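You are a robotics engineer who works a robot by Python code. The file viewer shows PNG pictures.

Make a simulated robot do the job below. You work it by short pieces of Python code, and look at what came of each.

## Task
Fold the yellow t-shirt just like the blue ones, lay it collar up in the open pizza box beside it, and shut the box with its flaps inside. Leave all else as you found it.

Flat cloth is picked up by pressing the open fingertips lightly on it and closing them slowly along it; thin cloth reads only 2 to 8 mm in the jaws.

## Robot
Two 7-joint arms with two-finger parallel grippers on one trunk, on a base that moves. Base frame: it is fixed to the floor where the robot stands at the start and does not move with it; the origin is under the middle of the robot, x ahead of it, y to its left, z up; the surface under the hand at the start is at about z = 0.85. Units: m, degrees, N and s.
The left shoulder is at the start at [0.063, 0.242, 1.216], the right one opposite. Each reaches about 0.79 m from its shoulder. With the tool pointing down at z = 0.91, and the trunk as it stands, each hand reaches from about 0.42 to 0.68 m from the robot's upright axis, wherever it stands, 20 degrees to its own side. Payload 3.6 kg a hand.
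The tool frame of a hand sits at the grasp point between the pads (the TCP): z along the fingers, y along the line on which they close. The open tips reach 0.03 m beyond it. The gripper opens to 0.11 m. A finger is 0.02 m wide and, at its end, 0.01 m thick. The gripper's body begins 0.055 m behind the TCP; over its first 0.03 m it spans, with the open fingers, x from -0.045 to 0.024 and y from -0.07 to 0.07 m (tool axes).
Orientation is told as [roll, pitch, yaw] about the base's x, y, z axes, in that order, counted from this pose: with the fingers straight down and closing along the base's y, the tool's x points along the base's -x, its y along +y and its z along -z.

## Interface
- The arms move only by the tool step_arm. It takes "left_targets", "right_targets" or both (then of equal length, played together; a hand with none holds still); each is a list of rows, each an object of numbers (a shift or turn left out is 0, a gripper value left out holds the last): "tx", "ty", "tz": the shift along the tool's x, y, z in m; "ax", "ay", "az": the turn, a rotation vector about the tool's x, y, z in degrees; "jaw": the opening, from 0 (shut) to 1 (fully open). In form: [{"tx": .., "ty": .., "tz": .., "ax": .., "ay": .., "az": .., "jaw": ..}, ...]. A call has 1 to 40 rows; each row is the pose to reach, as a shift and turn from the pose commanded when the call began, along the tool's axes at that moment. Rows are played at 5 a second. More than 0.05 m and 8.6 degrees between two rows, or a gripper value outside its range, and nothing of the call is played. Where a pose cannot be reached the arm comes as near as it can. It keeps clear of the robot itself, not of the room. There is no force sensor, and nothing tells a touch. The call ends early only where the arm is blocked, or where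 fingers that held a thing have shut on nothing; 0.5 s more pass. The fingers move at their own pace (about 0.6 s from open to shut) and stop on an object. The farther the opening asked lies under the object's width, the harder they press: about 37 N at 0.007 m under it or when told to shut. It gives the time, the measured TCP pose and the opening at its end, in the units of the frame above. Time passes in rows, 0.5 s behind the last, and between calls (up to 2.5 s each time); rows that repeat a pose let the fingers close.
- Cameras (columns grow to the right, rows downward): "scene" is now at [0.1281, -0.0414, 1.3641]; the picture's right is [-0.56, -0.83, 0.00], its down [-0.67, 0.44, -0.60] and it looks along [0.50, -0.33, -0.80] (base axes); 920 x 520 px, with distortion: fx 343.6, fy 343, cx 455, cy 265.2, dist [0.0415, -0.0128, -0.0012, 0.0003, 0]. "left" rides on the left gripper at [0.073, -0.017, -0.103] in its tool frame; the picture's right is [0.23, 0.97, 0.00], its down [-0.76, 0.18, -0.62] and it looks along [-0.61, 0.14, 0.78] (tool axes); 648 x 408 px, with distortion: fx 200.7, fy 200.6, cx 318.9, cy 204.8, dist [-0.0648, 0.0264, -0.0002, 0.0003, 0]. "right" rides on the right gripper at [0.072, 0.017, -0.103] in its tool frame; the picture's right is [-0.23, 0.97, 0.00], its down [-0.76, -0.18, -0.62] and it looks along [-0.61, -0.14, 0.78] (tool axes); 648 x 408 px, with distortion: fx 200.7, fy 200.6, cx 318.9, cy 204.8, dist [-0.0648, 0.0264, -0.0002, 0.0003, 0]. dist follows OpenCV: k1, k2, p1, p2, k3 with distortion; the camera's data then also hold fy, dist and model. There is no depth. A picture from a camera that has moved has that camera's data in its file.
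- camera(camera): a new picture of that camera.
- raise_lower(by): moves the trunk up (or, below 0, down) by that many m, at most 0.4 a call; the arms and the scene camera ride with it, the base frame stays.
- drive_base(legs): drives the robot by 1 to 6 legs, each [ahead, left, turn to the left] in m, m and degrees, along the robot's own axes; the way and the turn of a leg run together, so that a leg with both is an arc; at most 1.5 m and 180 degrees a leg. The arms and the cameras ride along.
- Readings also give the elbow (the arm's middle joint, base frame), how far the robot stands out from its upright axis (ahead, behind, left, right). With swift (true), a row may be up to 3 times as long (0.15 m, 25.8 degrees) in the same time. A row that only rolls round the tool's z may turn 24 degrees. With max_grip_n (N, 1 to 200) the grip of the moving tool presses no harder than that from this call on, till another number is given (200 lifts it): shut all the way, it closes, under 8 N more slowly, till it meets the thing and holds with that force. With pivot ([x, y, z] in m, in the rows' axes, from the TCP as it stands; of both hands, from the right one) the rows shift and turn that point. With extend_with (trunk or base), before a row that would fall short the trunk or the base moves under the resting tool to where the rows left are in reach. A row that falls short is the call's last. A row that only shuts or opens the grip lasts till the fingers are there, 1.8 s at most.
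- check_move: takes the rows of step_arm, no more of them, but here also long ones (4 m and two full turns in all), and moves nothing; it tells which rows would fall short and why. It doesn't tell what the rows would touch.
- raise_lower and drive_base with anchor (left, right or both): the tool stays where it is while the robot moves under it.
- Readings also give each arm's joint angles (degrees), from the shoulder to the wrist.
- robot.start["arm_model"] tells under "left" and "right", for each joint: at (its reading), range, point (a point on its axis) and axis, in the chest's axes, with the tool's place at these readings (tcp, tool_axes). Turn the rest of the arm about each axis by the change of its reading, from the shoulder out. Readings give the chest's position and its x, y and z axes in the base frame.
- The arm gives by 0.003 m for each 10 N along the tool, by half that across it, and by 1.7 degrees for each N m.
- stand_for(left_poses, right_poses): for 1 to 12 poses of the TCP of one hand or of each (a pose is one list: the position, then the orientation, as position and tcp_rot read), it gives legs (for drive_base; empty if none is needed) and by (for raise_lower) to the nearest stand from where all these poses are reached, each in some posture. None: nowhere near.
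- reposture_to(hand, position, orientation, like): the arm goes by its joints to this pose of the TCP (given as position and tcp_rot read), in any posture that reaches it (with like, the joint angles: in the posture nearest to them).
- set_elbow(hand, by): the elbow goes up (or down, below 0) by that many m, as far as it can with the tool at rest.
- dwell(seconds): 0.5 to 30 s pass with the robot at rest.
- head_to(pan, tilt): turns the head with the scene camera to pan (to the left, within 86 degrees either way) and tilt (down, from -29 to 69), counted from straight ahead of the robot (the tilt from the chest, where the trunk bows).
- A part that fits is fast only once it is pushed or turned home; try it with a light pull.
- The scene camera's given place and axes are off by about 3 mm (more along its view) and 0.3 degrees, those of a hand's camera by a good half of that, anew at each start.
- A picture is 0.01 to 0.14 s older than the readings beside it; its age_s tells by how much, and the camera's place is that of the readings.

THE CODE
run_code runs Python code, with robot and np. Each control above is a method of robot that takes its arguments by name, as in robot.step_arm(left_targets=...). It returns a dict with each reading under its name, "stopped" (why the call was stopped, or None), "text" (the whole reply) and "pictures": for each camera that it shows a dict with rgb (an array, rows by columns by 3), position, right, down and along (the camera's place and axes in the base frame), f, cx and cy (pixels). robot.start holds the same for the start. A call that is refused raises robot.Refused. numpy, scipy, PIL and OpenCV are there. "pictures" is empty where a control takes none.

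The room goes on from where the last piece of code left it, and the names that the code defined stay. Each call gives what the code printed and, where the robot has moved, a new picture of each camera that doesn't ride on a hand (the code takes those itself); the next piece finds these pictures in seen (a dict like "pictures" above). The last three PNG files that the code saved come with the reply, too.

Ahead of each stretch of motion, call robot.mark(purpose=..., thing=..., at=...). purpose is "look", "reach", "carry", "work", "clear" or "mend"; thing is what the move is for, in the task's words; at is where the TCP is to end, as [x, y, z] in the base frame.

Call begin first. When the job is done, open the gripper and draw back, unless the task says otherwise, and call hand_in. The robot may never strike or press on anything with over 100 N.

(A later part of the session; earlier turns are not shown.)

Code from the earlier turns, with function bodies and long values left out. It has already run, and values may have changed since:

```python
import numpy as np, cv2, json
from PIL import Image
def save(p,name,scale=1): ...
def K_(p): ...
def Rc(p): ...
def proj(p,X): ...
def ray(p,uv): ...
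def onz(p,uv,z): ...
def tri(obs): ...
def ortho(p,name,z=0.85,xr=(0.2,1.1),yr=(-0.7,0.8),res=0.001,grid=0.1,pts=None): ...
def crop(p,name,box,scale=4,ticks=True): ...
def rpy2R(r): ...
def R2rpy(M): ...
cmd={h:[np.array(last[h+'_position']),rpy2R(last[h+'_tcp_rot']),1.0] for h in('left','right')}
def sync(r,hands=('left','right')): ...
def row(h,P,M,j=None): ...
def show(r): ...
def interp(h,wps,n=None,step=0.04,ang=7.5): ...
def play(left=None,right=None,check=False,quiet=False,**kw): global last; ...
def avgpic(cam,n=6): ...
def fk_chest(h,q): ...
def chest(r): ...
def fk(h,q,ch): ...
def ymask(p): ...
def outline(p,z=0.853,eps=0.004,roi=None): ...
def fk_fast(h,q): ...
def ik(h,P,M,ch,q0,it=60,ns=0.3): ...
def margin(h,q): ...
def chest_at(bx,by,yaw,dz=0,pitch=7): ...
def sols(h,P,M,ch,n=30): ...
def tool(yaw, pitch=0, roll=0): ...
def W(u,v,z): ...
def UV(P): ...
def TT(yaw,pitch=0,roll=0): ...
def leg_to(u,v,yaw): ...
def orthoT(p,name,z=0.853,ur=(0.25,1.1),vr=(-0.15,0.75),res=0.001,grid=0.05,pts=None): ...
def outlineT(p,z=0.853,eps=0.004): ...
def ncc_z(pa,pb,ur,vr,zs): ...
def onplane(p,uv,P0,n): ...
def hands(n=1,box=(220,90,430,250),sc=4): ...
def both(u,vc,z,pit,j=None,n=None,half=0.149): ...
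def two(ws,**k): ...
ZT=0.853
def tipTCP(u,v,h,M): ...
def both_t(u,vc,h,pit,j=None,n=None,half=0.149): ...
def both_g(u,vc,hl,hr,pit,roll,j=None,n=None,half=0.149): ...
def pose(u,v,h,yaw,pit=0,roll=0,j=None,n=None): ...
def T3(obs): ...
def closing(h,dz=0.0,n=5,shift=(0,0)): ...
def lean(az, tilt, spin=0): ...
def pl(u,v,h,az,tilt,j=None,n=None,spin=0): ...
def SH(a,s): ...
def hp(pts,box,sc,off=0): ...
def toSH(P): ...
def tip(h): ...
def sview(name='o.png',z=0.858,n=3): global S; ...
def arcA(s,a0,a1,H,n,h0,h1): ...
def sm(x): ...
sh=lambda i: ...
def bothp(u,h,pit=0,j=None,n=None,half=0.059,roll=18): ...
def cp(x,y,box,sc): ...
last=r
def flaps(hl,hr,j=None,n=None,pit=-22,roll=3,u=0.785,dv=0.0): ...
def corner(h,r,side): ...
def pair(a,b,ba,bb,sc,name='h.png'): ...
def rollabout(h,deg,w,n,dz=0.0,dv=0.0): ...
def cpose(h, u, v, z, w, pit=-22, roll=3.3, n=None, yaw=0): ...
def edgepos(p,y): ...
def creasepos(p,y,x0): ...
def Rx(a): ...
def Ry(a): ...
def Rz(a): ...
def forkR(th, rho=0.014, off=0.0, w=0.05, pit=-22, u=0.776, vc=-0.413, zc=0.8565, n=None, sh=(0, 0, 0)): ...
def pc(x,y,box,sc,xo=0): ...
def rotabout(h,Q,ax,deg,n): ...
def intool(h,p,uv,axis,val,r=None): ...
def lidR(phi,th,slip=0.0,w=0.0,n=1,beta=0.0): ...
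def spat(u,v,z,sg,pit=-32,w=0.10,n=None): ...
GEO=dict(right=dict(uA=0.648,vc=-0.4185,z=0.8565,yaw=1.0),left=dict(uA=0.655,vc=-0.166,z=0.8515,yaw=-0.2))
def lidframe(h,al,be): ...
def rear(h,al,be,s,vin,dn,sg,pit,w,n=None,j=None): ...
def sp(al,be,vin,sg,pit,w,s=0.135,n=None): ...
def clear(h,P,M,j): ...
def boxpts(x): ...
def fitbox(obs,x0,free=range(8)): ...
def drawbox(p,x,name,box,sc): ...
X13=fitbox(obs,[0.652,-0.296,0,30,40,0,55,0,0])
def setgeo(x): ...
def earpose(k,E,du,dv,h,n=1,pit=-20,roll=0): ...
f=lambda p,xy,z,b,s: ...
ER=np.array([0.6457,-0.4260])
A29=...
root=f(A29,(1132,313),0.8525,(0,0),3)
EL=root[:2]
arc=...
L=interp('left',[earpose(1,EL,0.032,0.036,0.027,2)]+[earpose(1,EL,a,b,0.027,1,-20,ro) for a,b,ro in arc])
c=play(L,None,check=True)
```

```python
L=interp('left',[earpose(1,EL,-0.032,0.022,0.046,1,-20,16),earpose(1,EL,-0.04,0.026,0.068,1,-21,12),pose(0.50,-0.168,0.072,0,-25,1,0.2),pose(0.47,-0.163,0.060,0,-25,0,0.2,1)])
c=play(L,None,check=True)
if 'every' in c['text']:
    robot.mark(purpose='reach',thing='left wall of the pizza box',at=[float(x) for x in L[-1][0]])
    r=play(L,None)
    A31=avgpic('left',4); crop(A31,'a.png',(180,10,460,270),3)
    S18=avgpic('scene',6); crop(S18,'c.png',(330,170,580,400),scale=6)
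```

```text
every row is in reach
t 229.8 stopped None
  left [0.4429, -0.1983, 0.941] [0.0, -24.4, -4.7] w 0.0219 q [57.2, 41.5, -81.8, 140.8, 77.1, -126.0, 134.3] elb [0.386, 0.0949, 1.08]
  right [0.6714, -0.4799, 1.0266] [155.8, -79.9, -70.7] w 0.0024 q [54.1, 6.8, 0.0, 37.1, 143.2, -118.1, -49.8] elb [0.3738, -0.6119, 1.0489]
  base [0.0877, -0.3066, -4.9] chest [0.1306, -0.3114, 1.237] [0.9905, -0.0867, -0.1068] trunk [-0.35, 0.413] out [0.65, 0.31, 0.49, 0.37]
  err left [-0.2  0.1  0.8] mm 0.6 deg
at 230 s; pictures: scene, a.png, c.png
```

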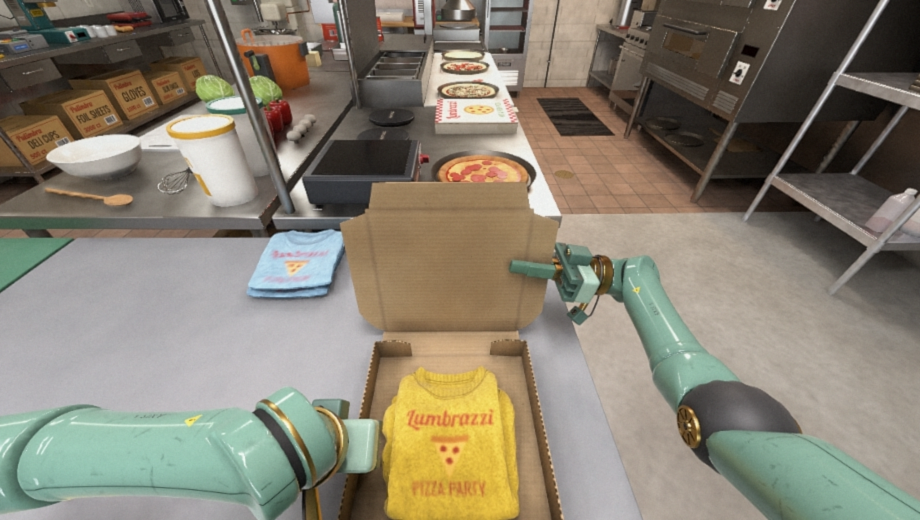

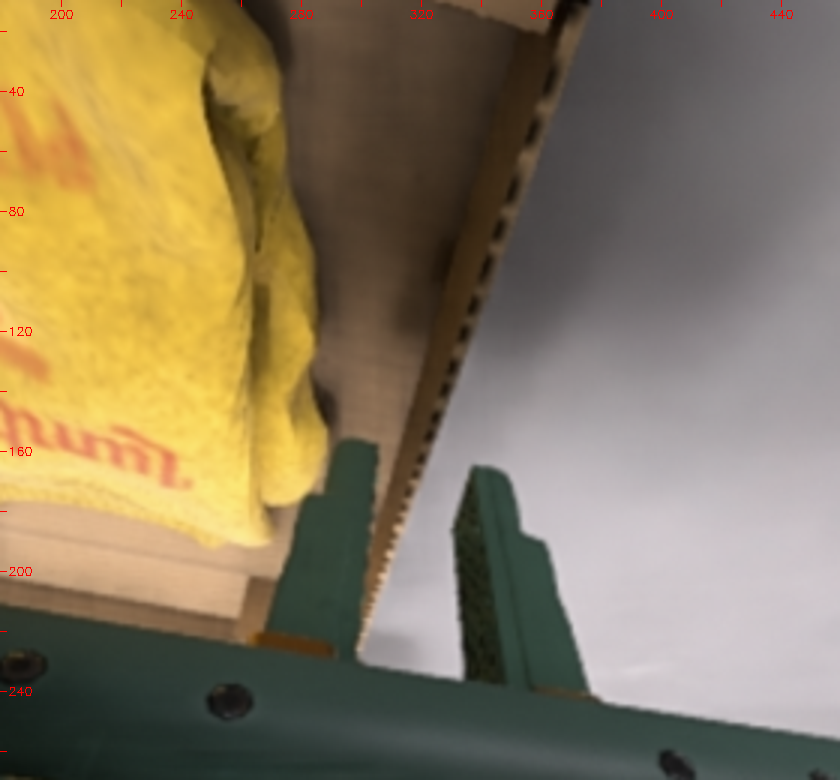

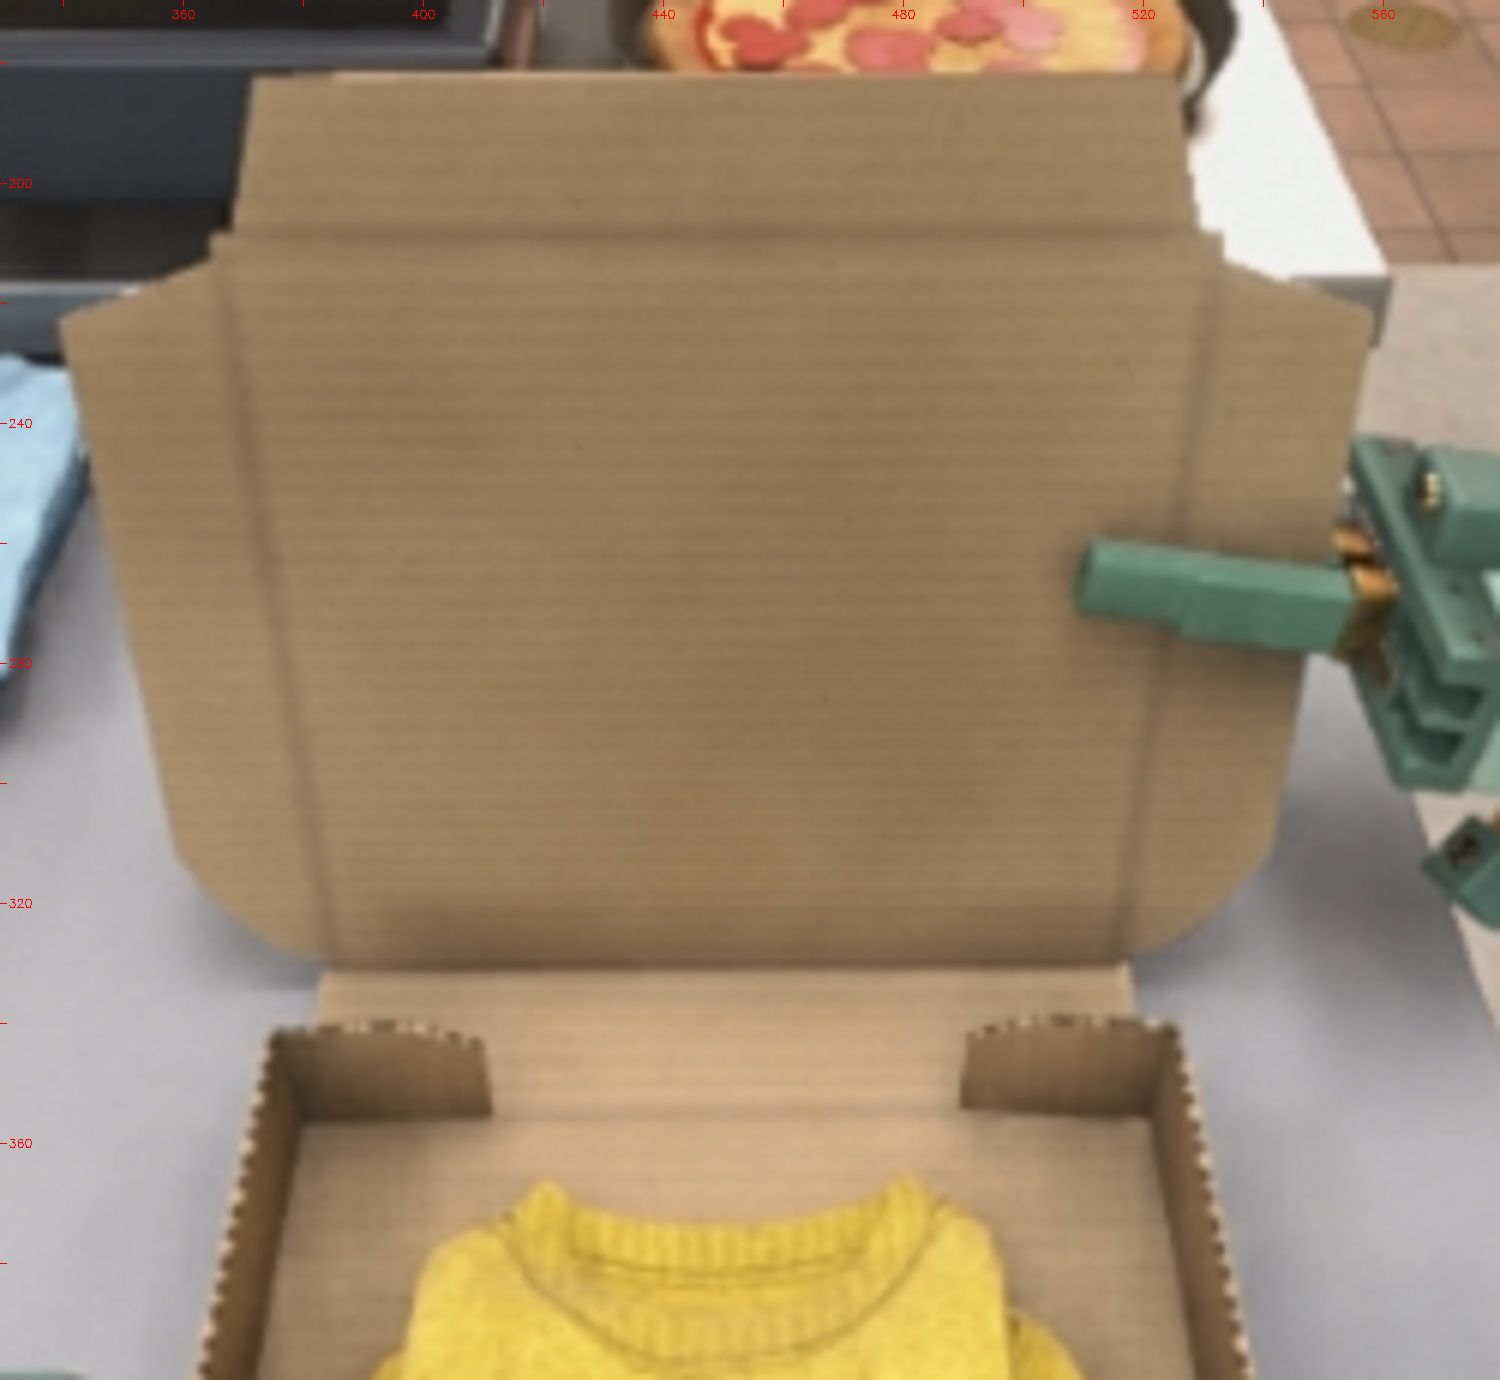

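```python
o={'AL':(302,1124),'AR':(1148,1114),'BL':(323,970),'BR':(1130,963),'CL':(209,236),'CR':(1222,233),'FL':(59,321),'FR':(1373,316),'KL':(175,852),'KR':(1272,850),'EL':(254,76),'ER':(1178,73),'WL':(275,1035),'WR':(1175,1027),'eL':(233,235),'eR':(1199,233)}
obs=[(S18,k,pc(*xy,(330,170),6)) for k,xy in o.items()]
X18=fitbox(obs,X13,range(7)); X18b=fitbox(obs,X13,[0,1,2,3,4,5,6,8])
wl=[UV(x).round(4) for x in onz(A31,[pc(572,30,(180,10),3),pc(440,400,(180,10),3),pc(362,645,(180,10),3)],0.900)]; print(wl)
wv=float(np.interp(0.47,[w[0] for w in wl],[w[1] for w in wl])); wy=np.degrees(np.arctan2(wl[2][1]-wl[0][1],wl[2][0]-wl[0][0])); print(wv,wy)
L=interp('left',[pose(0.47,wv,0.04,wy,-25,0,0.14,1),pose(0.47,wv,0.023,wy,-25,0,0.13,1),pose(0.47,wv,0.023,wy,-25,0,0.0,1)])
c=play(L,None,check=True)
if 'every' in c['text']:
    robot.mark(purpose='reach',thing='left wall of the pizza box',at=[float(x) for x in L[-1][0]])
    r=play(L,None)
R=interp('right',[rear('right',a,b,0.157,0.029,-0.0015,0,-9,0.003,n=n,j=0.0) for a,b,n in ((20,70,2),(32,63,1),(45,56,1),(58,49,1),(70,43,1),(81,38,1),(90,34,1))])
q=last['right_joint angles']
for P,M,j in R:
    q,e,ea,pts=ik('right',P,M,chest(last),q,ns=0.05)
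    print(UV(P).round(3),q.round(0),round(e,4),'elb',UV(pts[3]).round(2),'cam',UV(P+M@[0.072,0.017,-0.103]).round(3),'low',clear('right',P,M,j))
c=play(None,R,check=True)
```

```text
uA 0.6492 v0 -0.2968 yaw -0.0 alpha 10.9 beta 74.0 (phi 85.0) L 1.9 R 4.5 front 11.2 tilt 0.0 rms 0.54
uA 0.6491 v0 -0.2968 yaw -0.0 alpha 10.5 beta 74.4 (phi 84.9) L 1.8 R 4.4 front 11.2 tilt 0.1 rms 0.54
[array([ 0.3803, -0.1614,  0.9   ]), array([ 0.4524, -0.1624,  0.9   ]), array([ 0.6165, -0.1609,  0.9   ])]
-0.16223912248628883 0.12128639697602954
every row is in reach
t 231.2 stopped None
  left [0.443, -0.1974, 0.9034] [-0.2, -24.2, -4.4] w 0.0021 q [52.0, 42.0, -83.5, 136.6, 66.2, -118.4, 128.1] elb [0.369, 0.0978, 1.0629]
  right [0.6712, -0.4794, 1.0267] [156.1, -79.9, -71.0] w 0.0024 q [54.1, 6.8, 0.0, 37.1, 143.2, -118.1, -49.9] elb [0.3738, -0.6119, 1.0489]
  base [0.0877, -0.3066, -4.9] chest [0.1304, -0.3112, 1.237] [0.9905, -0.0866, -0.1066] trunk [-0.35, 0.413] out [0.65, 0.31, 0.49, 0.37]
  err left [-0.2  0.2  0.2] mm 0.8 deg
[ 0.7   -0.426  1.031] [  52.    4.    8.   43.  138. -122.  -46.] 0.0 elb [ 0.41 -0.57  1.04] cam [ 0.679 -0.516  0.945] low [ 0.768 -0.506  0.992]
[ 0.693 -0.426  1.036] [  50.    3.    9.   47.  138. -123.  -45.] 0.0 elb [ 0.41 -0.57  1.03] cam [ 0.676 -0.516  0.949] low [ 0.763 -0.506  0.999]
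[ 0.674 -0.425  1.045] [  45.    5.    6.   57.  141. -121.  -46.] 0.0 elb [ 0.39 -0.57  1.01] cam [ 0.665 -0.516  0.956] low [ 0.607 -0.505  1.002]
[ 0.65  -0.425  1.051] [  40.    7.    3.   67.  144. -117.  -50.] 0.0 elb [ 0.37 -0.58  0.99] cam [ 0.65  -0.516  0.962] low [ 0.588 -0.505  1.001]
[ 0.625 -0.425  1.054] [  35.    9.    0.   75.  145. -114.  -54.] 0.0 elb [ 0.35 -0.59  0.98] cam [ 0.634 -0.516  0.966] low [ 0.569 -0.505  0.998]
[ 0.6   -0.425  1.053] [  31.   11.   -1.   82.  147. -112.  -60.] 0.0 elb [ 0.33 -0.6   0.97] cam [ 0.618 -0.516  0.966] low [ 0.549 -0.505  0.991]
[ 0.575 -0.425  1.048] [  27.   13.   -2.   88.  148. -110.  -66.] 0.0 elb [ 0.31 -0.61  0.96] cam [ 0.602 -0.516  0.963] low [ 0.532 -0.505  0.981]
[ 0.555 -0.425  1.041] [  23.   15.   -3.   91.  148. -108.  -72.] 0.0 elb [ 0.29 -0.62  0.96] cam [ 0.59  -0.516  0.959] low [ 0.518 -0.505  0.971]
every row is in reach
at 231 s; pictures: scene
```

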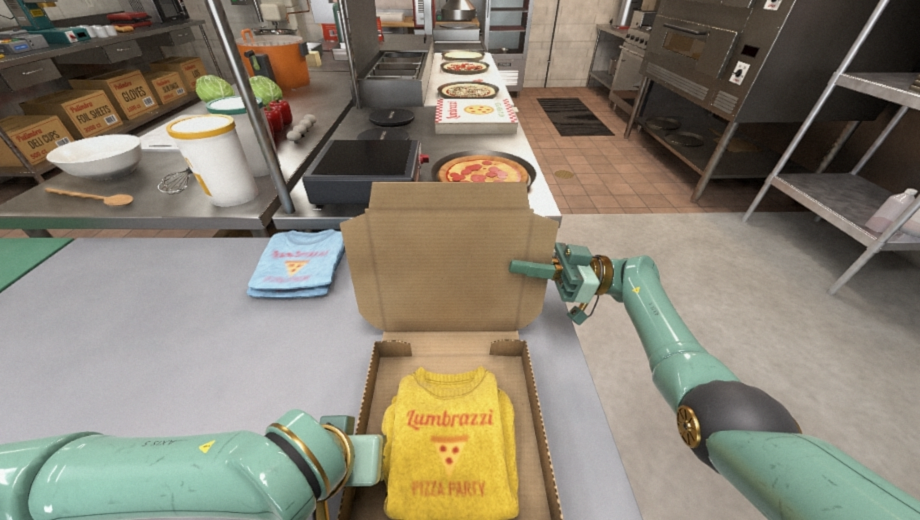

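```python
robot.mark(purpose='work',thing='back wall and lid of the pizza box',at=[float(x) for x in R[-1][0]])
r=play(None,R)
A32=avgpic('left',3); B32=avgpic('right',3)
Image.fromarray(np.hstack([A32['rgb'],B32['rgb']])).resize((1944,612),Image.BICUBIC).save('h.png')
S19=avgpic('scene',6); crop(S19,'c.png',(280,200,640,480),scale=4)
```

```text
t 233.4 stopped None
  left [0.4418, -0.1967, 0.9028] [0.1, -23.8, -5.2] w 0.0021 q [52.1, 42.1, -83.6, 136.6, 66.6, -118.4, 127.5] elb [0.369, 0.0989, 1.0629]
  right [0.5201, -0.468, 1.0411] [-102.5, -54.2, -170.2] w 0.0027 q [23.1, 6.4, 5.8, 92.2, 146.1, -120.2, -63.1] elb [0.2429, -0.6009, 0.9469]
  base [0.0877, -0.3066, -4.9] chest [0.1305, -0.3112, 1.237] [0.9905, -0.0866, -0.1067] trunk [-0.35, 0.413] out [0.51, 0.31, 0.49, 0.37]
  err right [-0.2 -0.8  0.1] mm 1.2 deg
at 233 s; pictures: scene, h.png, c.png
```

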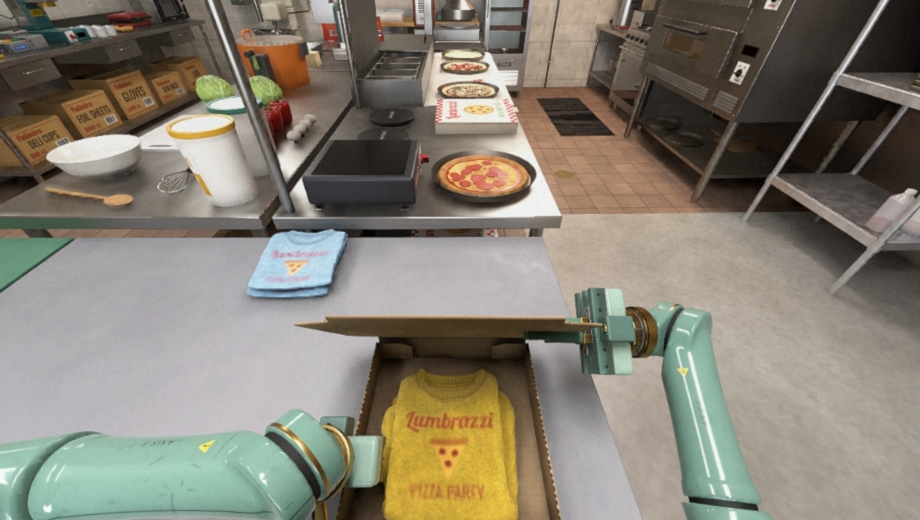

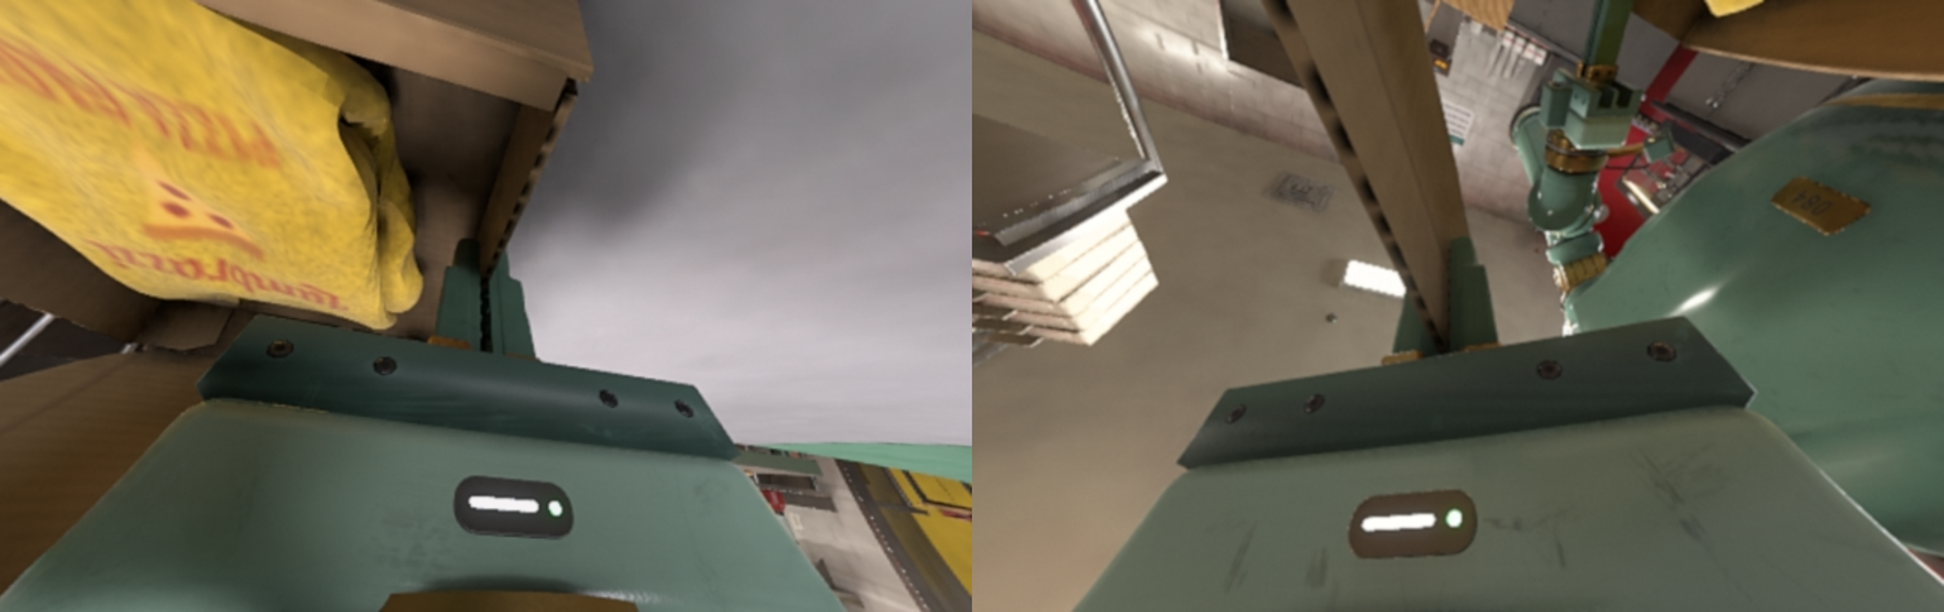

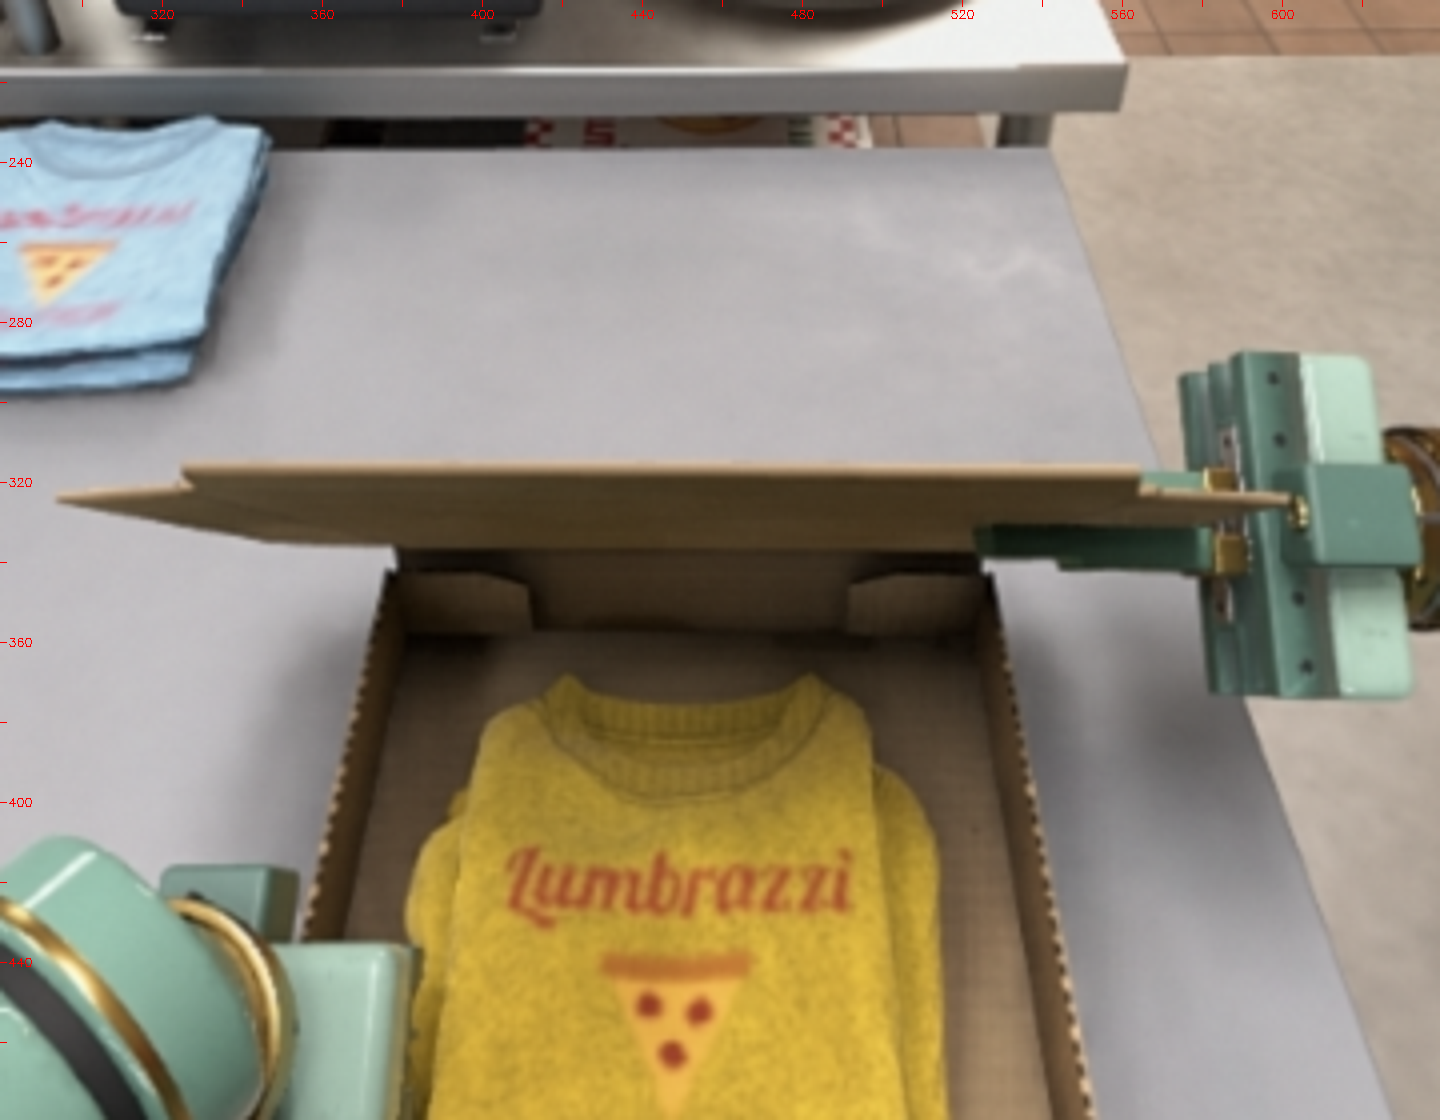

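```python
o={'AL':(405,633),'AR':(975,635),'BL':(393,546),'BR':(982,551),'FL':(56,497),'FR':(1290,499),'KL':(265,541),'EL':(181,468),'ER':(1140,470),'WL':(390,572),'WR':(991,576)}
obs=[(S19,k,pc(*xy,(280,200),4)) for k,xy in o.items()]
x0=X18.copy(); x0[3:8]=[85,36,0,2,0]
X19=fitbox(obs,x0,[0,1,2,3,4]); fitbox(obs,X19,[0,1,2,3,4,7])
drawbox(S19,X19,'c.png',(280,290,640,380),5)
```

```text
uA 0.6447 v0 -0.2975 yaw -1.0 alpha 79.8 beta 44.9 (phi 124.7) L 0.0 R 2.0 front 0.0 tilt 0.0 rms 0.95
uA 0.6446 v0 -0.2975 yaw -1.0 alpha 80.1 beta 44.5 (phi 124.5) L 0.0 R 2.0 front 1.4 tilt 0.0 rms 0.93
at 233 s; pictures: c.png
```

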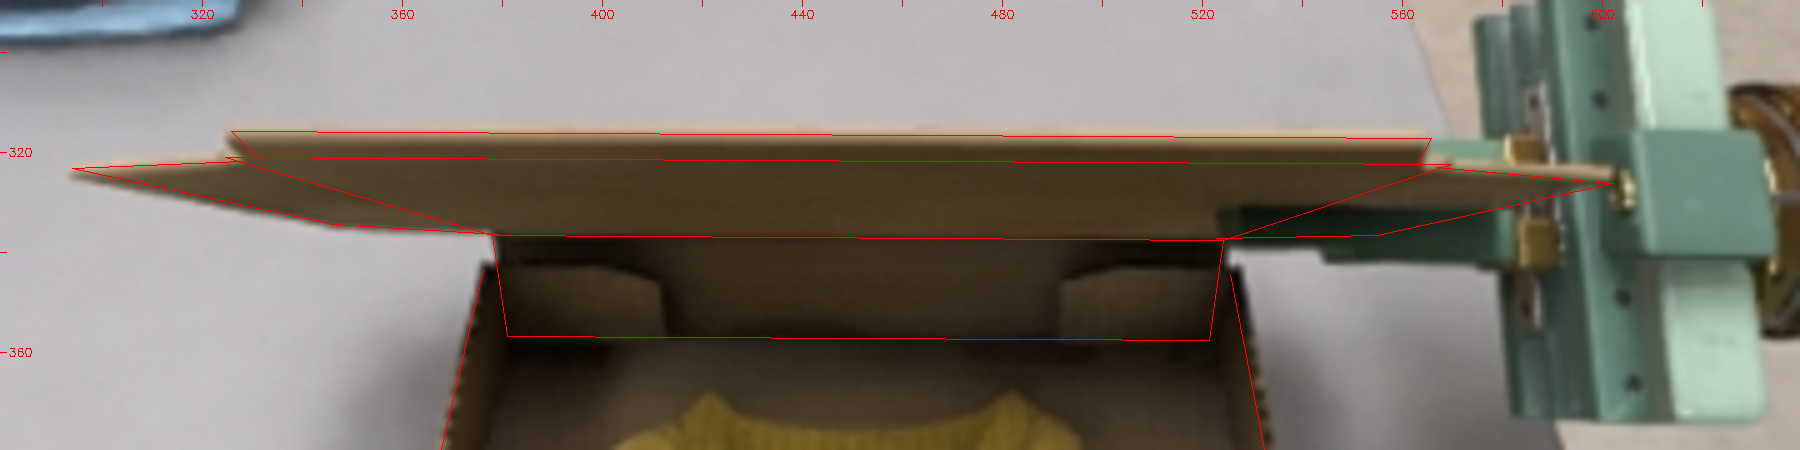

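```python
GEO['right']['uA']=0.643
R=interp('right',[rear('right',a,b,0.157,0.029,-0.0015,0,-9,0.003,n=1,j=0.0) for a,b in ((80,38),(72,39),(64,40),(56,41),(50,42),(47,43))])
x=X19.copy(); x[0]=0.646; x[2]=-0.3; x[3:8]=[47,43,0,2,0]; Pm=boxpts(x); Cm=UV((Pm['CL']+Pm['CR'])/2); print('C',Cm.round(4),'E',UV(Pm['EL']).round(4))
CU,CH=Cm[0]+0.0015,Cm[2]-ZT-0.001
def frontL(psi,rho=0.018,w=0.0,n=None,v=-0.26,roll=-15,off=0.0):
    t=np.radians(psi); return pose(CU+rho*np.cos(t)-off*np.sin(t),v,CH+rho*np.sin(t)+off*np.cos(t),-90,-(psi-90),roll,w/0.11,n)
t=UV(tip('left'))
L=[tuple(cmd['left'])]*4+interp('left',[pose(t[0],t[1],0.026,wy,-25,0,0.16,1),pose(t[0]-0.003,t[1],0.042,wy,-25,0,0.16,1),pose(0.475,-0.165,0.08,-5,-24,0,0.2,1),pose(0.56,-0.20,0.255,-48,-18,-8,0.35),pose(0.645,-0.25,0.362,-85,-5,-14,0.4),frontL(90,0.058,0.045,2)])
q=last['left_joint angles']
T=L[4:]+[frontL(p)[:3] for p in range(90,221,10)]
for P,M,j in T[::2]:
    q,e,ea,pts=ik('left',P,M,chest(last),q,ns=0.05)
    print(UV(P).round(3),q.round(0),round(e,4),'elb',UV(pts[3]).round(2),'wr',UV(pts[5]).round(2),'cam',UV(P+M@[0.073,-0.017,-0.103]).round(2))
c=play(L+[frontL(p)[:3] for p in range(90,221,8)],R,check=True)
```

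```text
C [ 0.6798 -0.2977  1.1562] E [ 0.6803 -0.1865  1.2022]
[ 0.457 -0.162  0.906] [  49.   41.  -81.  137.   66. -121.  128.] 0.0 elb [0.35 0.13 1.05] wr [ 0.38 -0.16  1.08] cam [ 0.35 -0.18  0.97]
[ 0.463 -0.165  0.96 ] [  66.   41.  -85.  141.   83. -125.  132.] 0.0 elb [0.4  0.12 1.11] wr [ 0.39 -0.17  1.13] cam [ 0.35 -0.18  1.02]
[ 0.492 -0.175  1.019] [  83.   41.  -86.  138.   94. -114.  113.] 0.0 elb [0.42 0.12 1.18] wr [ 0.42 -0.16  1.19] cam [ 0.38 -0.16  1.08]
[ 0.521 -0.186  1.078] [  95.   41.  -85.  132.  106. -107.   90.] 0.0 elb [0.43 0.12 1.23] wr [ 0.45 -0.17  1.25] cam [ 0.42 -0.15  1.15]
[ 0.551 -0.196  1.136] [ 104.   39.  -83.  121.  118. -105.   68.] 0.0 elb [0.44 0.11 1.28] wr [ 0.49 -0.17  1.32] cam [ 0.46 -0.14  1.21]
[ 0.587 -0.215  1.179] [ 108.   33.  -81.  106.  127. -106.   44.] 0.0 elb [0.45 0.09 1.29] wr [ 0.54 -0.18  1.36] cam [ 0.52 -0.14  1.26]
[ 0.624 -0.233  1.222] [ 110.   25.  -79.   87.  138. -112.   24.] 0.0 elb [0.46 0.05 1.31] wr [ 0.6  -0.19  1.41] cam [ 0.58 -0.14  1.3 ]
[ 0.662 -0.247  1.243] [ 110.   16.  -76.   66.  145. -122.   10.] 0.0 elb [ 0.47 -0.    1.32] wr [ 0.65 -0.2   1.43] cam [ 0.64 -0.15  1.32]
[ 0.681 -0.252  1.202] [ 104.   13.  -73.   61.  140. -122.    4.] 0.0 elb [ 0.48 -0.02  1.29] wr [ 0.68 -0.2   1.39] cam [ 0.66 -0.16  1.28]
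[ 0.665 -0.252  1.199] [ 102.   23.  -74.   89.  117. -105.    6.] 0.0 elb [0.47 0.04 1.28] wr [ 0.6  -0.2   1.37] cam [ 0.62 -0.16  1.27]
[ 0.651 -0.252  1.191] [ 99.  29. -76. 109.  92. -97.  14.] 0.0 elb [0.46 0.07 1.26] wr [ 0.53 -0.2   1.33] cam [ 0.59 -0.16  1.24]
[ 0.641 -0.252  1.179] [ 93.  32. -79. 123.  63. -96.  22.] 0.0 elb [0.46 0.08 1.22] wr [ 0.48 -0.2   1.27] cam [ 0.56 -0.16  1.2 ]
[ 0.635 -0.252  1.163] [ 81.  33. -83. 128.  30. -96.  23.] 0.0 elb [0.45 0.08 1.17] wr [ 0.45 -0.2   1.2 ] cam [ 0.55 -0.16  1.16]
[ 0.635 -0.252  1.147] [ 71.  33. -88. 124.  -7. -89.  24.] 0.0 elb [0.43 0.09 1.12] wr [ 0.45 -0.2   1.12] cam [ 0.56 -0.16  1.12]
[ 0.641 -0.252  1.132] [ 63.  31. -89. 110. -42. -83.  33.] 0.0 elb [0.41 0.08 1.08] wr [ 0.48 -0.2   1.04] cam [ 0.58 -0.16  1.08]
every row is in reach
at 233 s; pictures: scene
```

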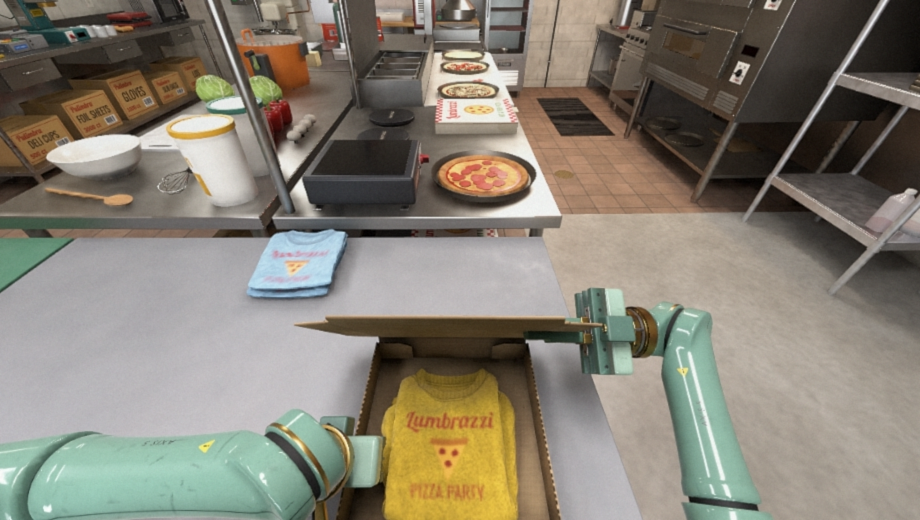

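```python
robot.mark(purpose='reach',thing='front flap of the pizza box lid',at=[float(x) for x in L[-1][0]])
r=play(L,R)
A33=avgpic('left',4); crop(A33,'a.png',(130,0,520,270),3)
S20=avgpic('scene',6); crop(S20,'c.png',(300,120,620,400),scale=4.5)
```

```text
t 238.0 stopped None
  left [0.6632, -0.304, 1.24] [-0.7, -15.2, -94.5] w 0.0432 q [101.8, 6.5, -55.1, 52.9, 140.7, -143.9, 15.7] elb [0.4799, -0.0871, 1.282]
  right [0.6416, -0.4774, 1.0557] [-179.1, -80.9, -95.5] w 0.0024 q [45.1, 8.7, -1.4, 59.3, 144.3, -112.8, -44.4] elb [0.34, -0.619, 1.0129]
  base [0.0877, -0.3066, -4.9] chest [0.1307, -0.3111, 1.2366] [0.9905, -0.0866, -0.107] trunk [-0.35, 0.413] out [0.62, 0.31, 0.33, 0.37]
  err left [ 3.8  0.9 -2.2] mm 0.7 deg
  err right [-0.  -0.1  0.4] mm 0.2 deg
at 238 s; pictures: scene, a.png, c.png
```

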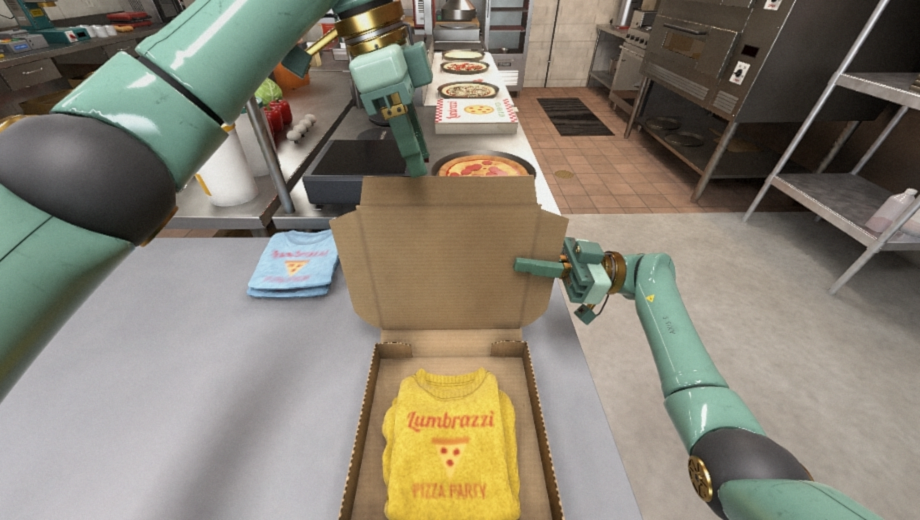

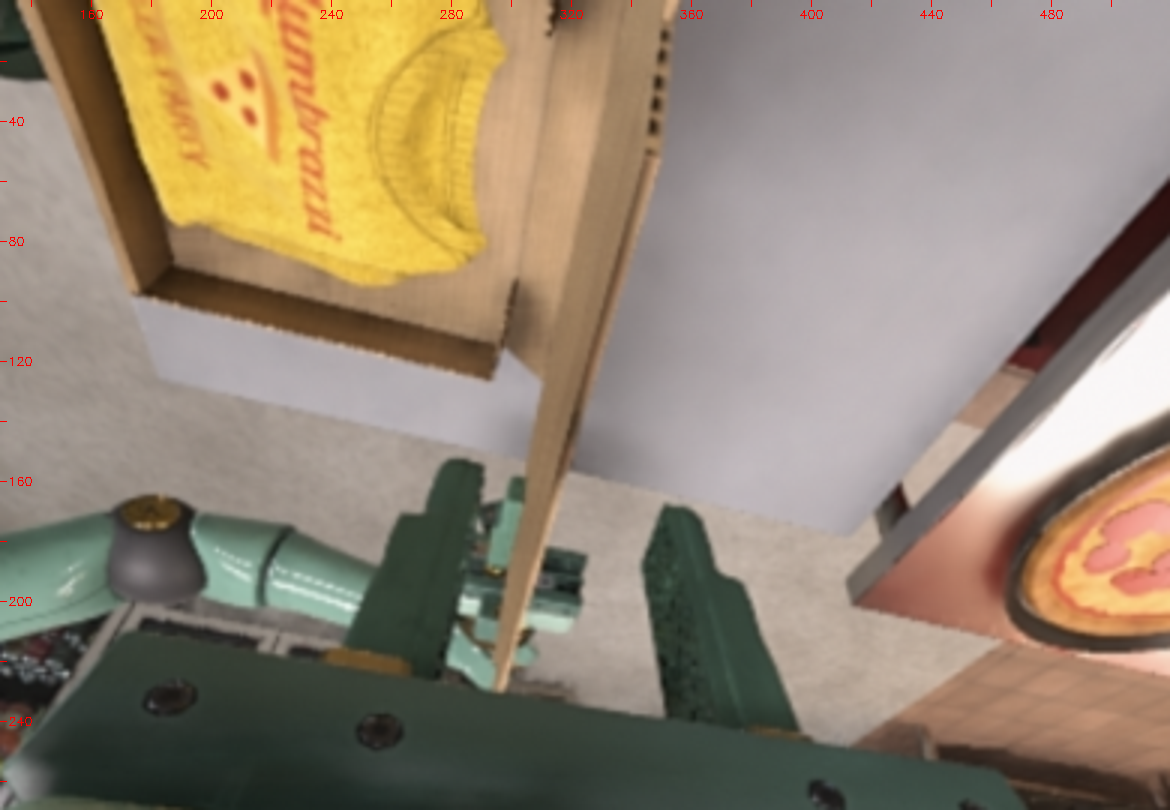

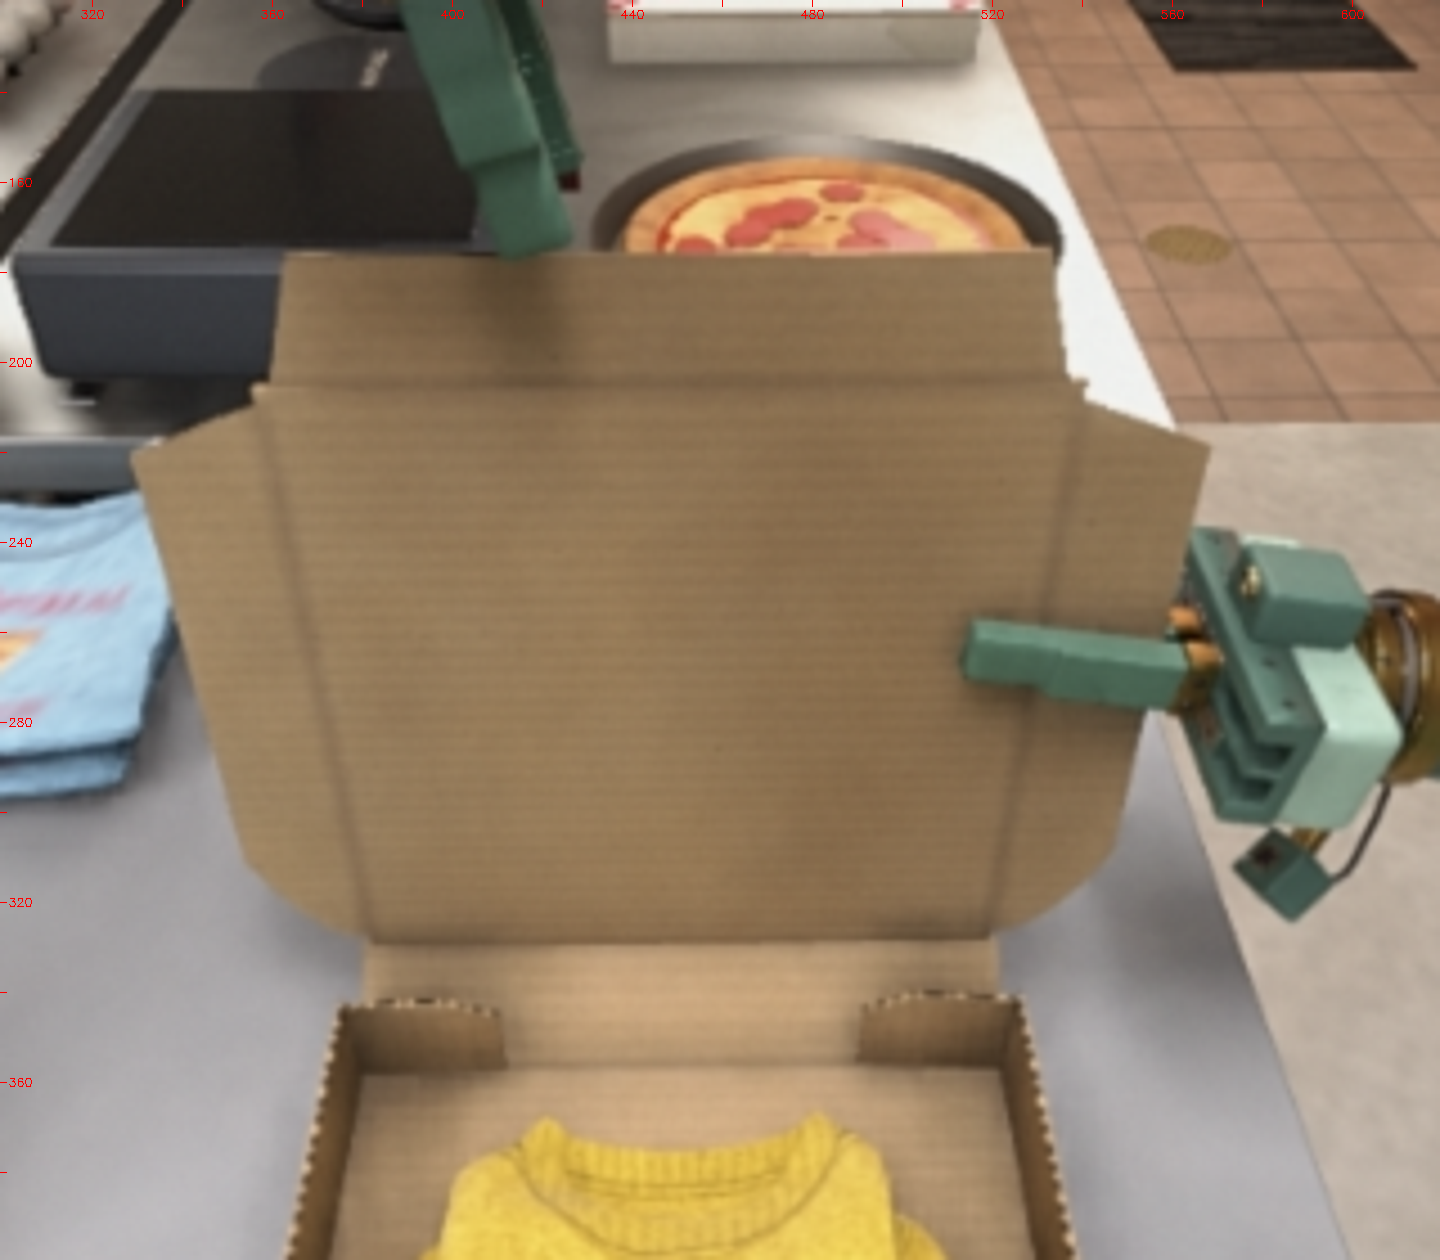

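```python
o={'AL':(360,1074),'AR':(1000,1067),'BL':(366,945),'BR':(994,937),'CL':(252,385),'CR':(1088,380),'FL':(131,455),'FR':(1211,446),'KL':(247,860),'KR':(1113,850),'EL':(286,254),'ER':(1051,249),'WL':(342,1008),'WR':(1020,1000),'eL':(272,384),'eR':(1067,379)}
obs=[(S20,k,pc(*xy,(300,120),4.5)) for k,xy in o.items()]
x0=X19.copy(); x0[3:8]=[47,43,0,2,0]
X20=fitbox(obs,x0,range(7)); Pm=boxpts(X20); print({k:UV(Pm[k]).round(4).tolist() for k in ('EL','eL','eR','FL','KL')})
A33=avgpic('left',4); crop(A33,'a.png',(280,0,400,240),4)
print('EL tri',T3([(S20,pc(286,254,(300,120),4.5)),(A33,pc(652,155,(130,0),3))]))
z=UV(Pm['EL'])[2]
print([UV(x).round(4) for x in onz(A33,[pc(652,155,(130,0),3),pc(560,480,(130,0),3),pc(500,685,(130,0),3)],z)])
print(UV(tip('left')))
```

```text
uA 0.6466 v0 -0.2970 yaw 0.3 alpha 46.0 beta 43.5 (phi 89.5) L 0.9 R 1.3 front 0.0 tilt 0.0 rms 0.73
{'EL': [0.6829, -0.1856, 1.2016], 'eL': [0.6825, -0.1743, 1.1556], 'eR': [0.6837, -0.4193, 1.1556], 'FL': [0.6813, -0.125, 1.1326], 'KL': [0.6798, -0.125, 0.9446]}
EL tri (array([ 0.6818, -0.1847,  1.2001]), [array([-0.4,  0.2]), array([0.1, 1.5])])
[array([ 0.6814, -0.1837,  1.2016]), array([ 0.6811, -0.2558,  1.2016]), array([ 0.6795, -0.3651,  1.2016])]
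[ 0.68125846 -0.26        1.21320201]
at 238 s; pictures: a.png
```

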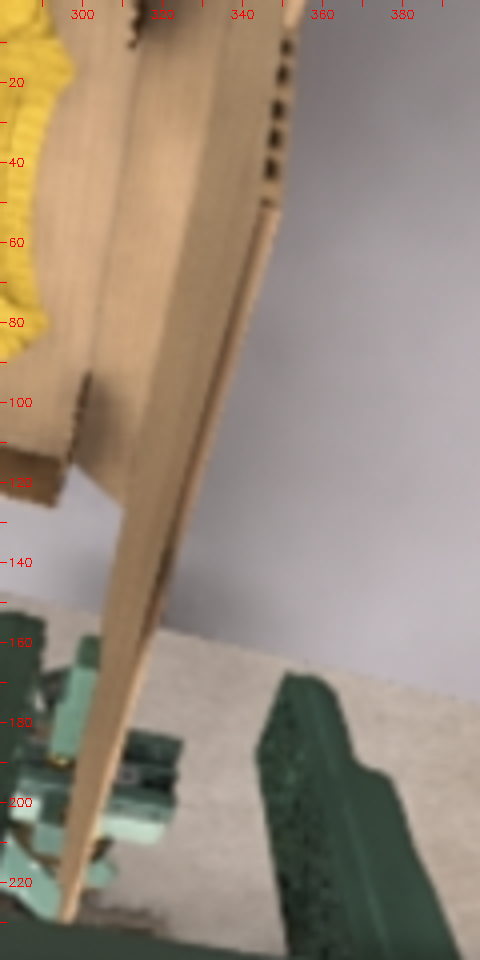

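```python
CU,CH=0.6812,0.3015
L=interp('left',[frontL(90,0.035,0.03,1),frontL(90,0.019,0.016,1),frontL(90,0.019,0.0,1)])
L2=[frontL(p,0.019)[:3] for p in np.linspace(90,220,17)[1:]]
c=play(L+L2,None,check=True)
if 'every' in c['text']:
    robot.mark(purpose='reach',thing='front flap of the pizza box lid',at=[float(x) for x in L[-1][0]])
    r=play(L,None,max_grip_n=30)
    if 0.001<r['left_grip_width']<0.004:
        robot.mark(purpose='work',thing='front flap of the pizza box lid',at=[float(x) for x in L2[-1][0]])
        r=play(L2,None)
    A34=avgpic('left',3); B34=avgpic('right',3)
    Image.fromarray(np.hstack([A34['rgb'],B34['rgb']])).resize((1944,612),Image.BICUBIC).save('h.png')
```

```text
every row is in reach
t 239.6 stopped None
  left [0.663, -0.305, 1.2001] [-1.0, -15.1, -94.5] w 0.0021 q [95.9, 8.2, -54.4, 58.6, 135.6, -140.3, 14.2] elb [0.484, -0.0781, 1.2509]
  right [0.6419, -0.478, 1.0552] [178.5, -80.9, -93.4] w 0.0024 q [44.9, 8.7, -1.3, 59.5, 144.0, -112.4, -44.2] elb [0.34, -0.619, 1.0129]
  base [0.0877, -0.3066, -4.9] chest [0.1308, -0.3114, 1.2366] [0.9905, -0.0866, -0.1071] trunk [-0.35, 0.413] out [0.63, 0.31, 0.34, 0.37]
  err left [ 3.7 -0.1 -2.4] mm 1.0 deg
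t 243.2 stopped None
  left [0.6237, -0.3021, 1.1239] [128.6, 9.2, -106.5] w 0.0021 q [52.3, 28.2, -78.4, 101.8, -64.7, -73.9, 37.0] elb [0.3929, 0.0308, 1.0391]
  right [0.6419, -0.4782, 1.0542] [-179.5, -81.4, -95.4] w 0.0024 q [44.9, 8.8, -1.3, 59.6, 143.6, -112.5, -44.4] elb [0.3391, -0.6192, 1.0132]
  base [0.0877, -0.3066, -4.9] chest [0.1308, -0.3114, 1.2368] [0.9905, -0.0866, -0.107] trunk [-0.35, 0.413] out [0.62, 0.31, 0.42, 0.37]
  err left [ 1.  -0.1  0.2] mm 0.7 deg
at 243 s; pictures: scene, h.png
```

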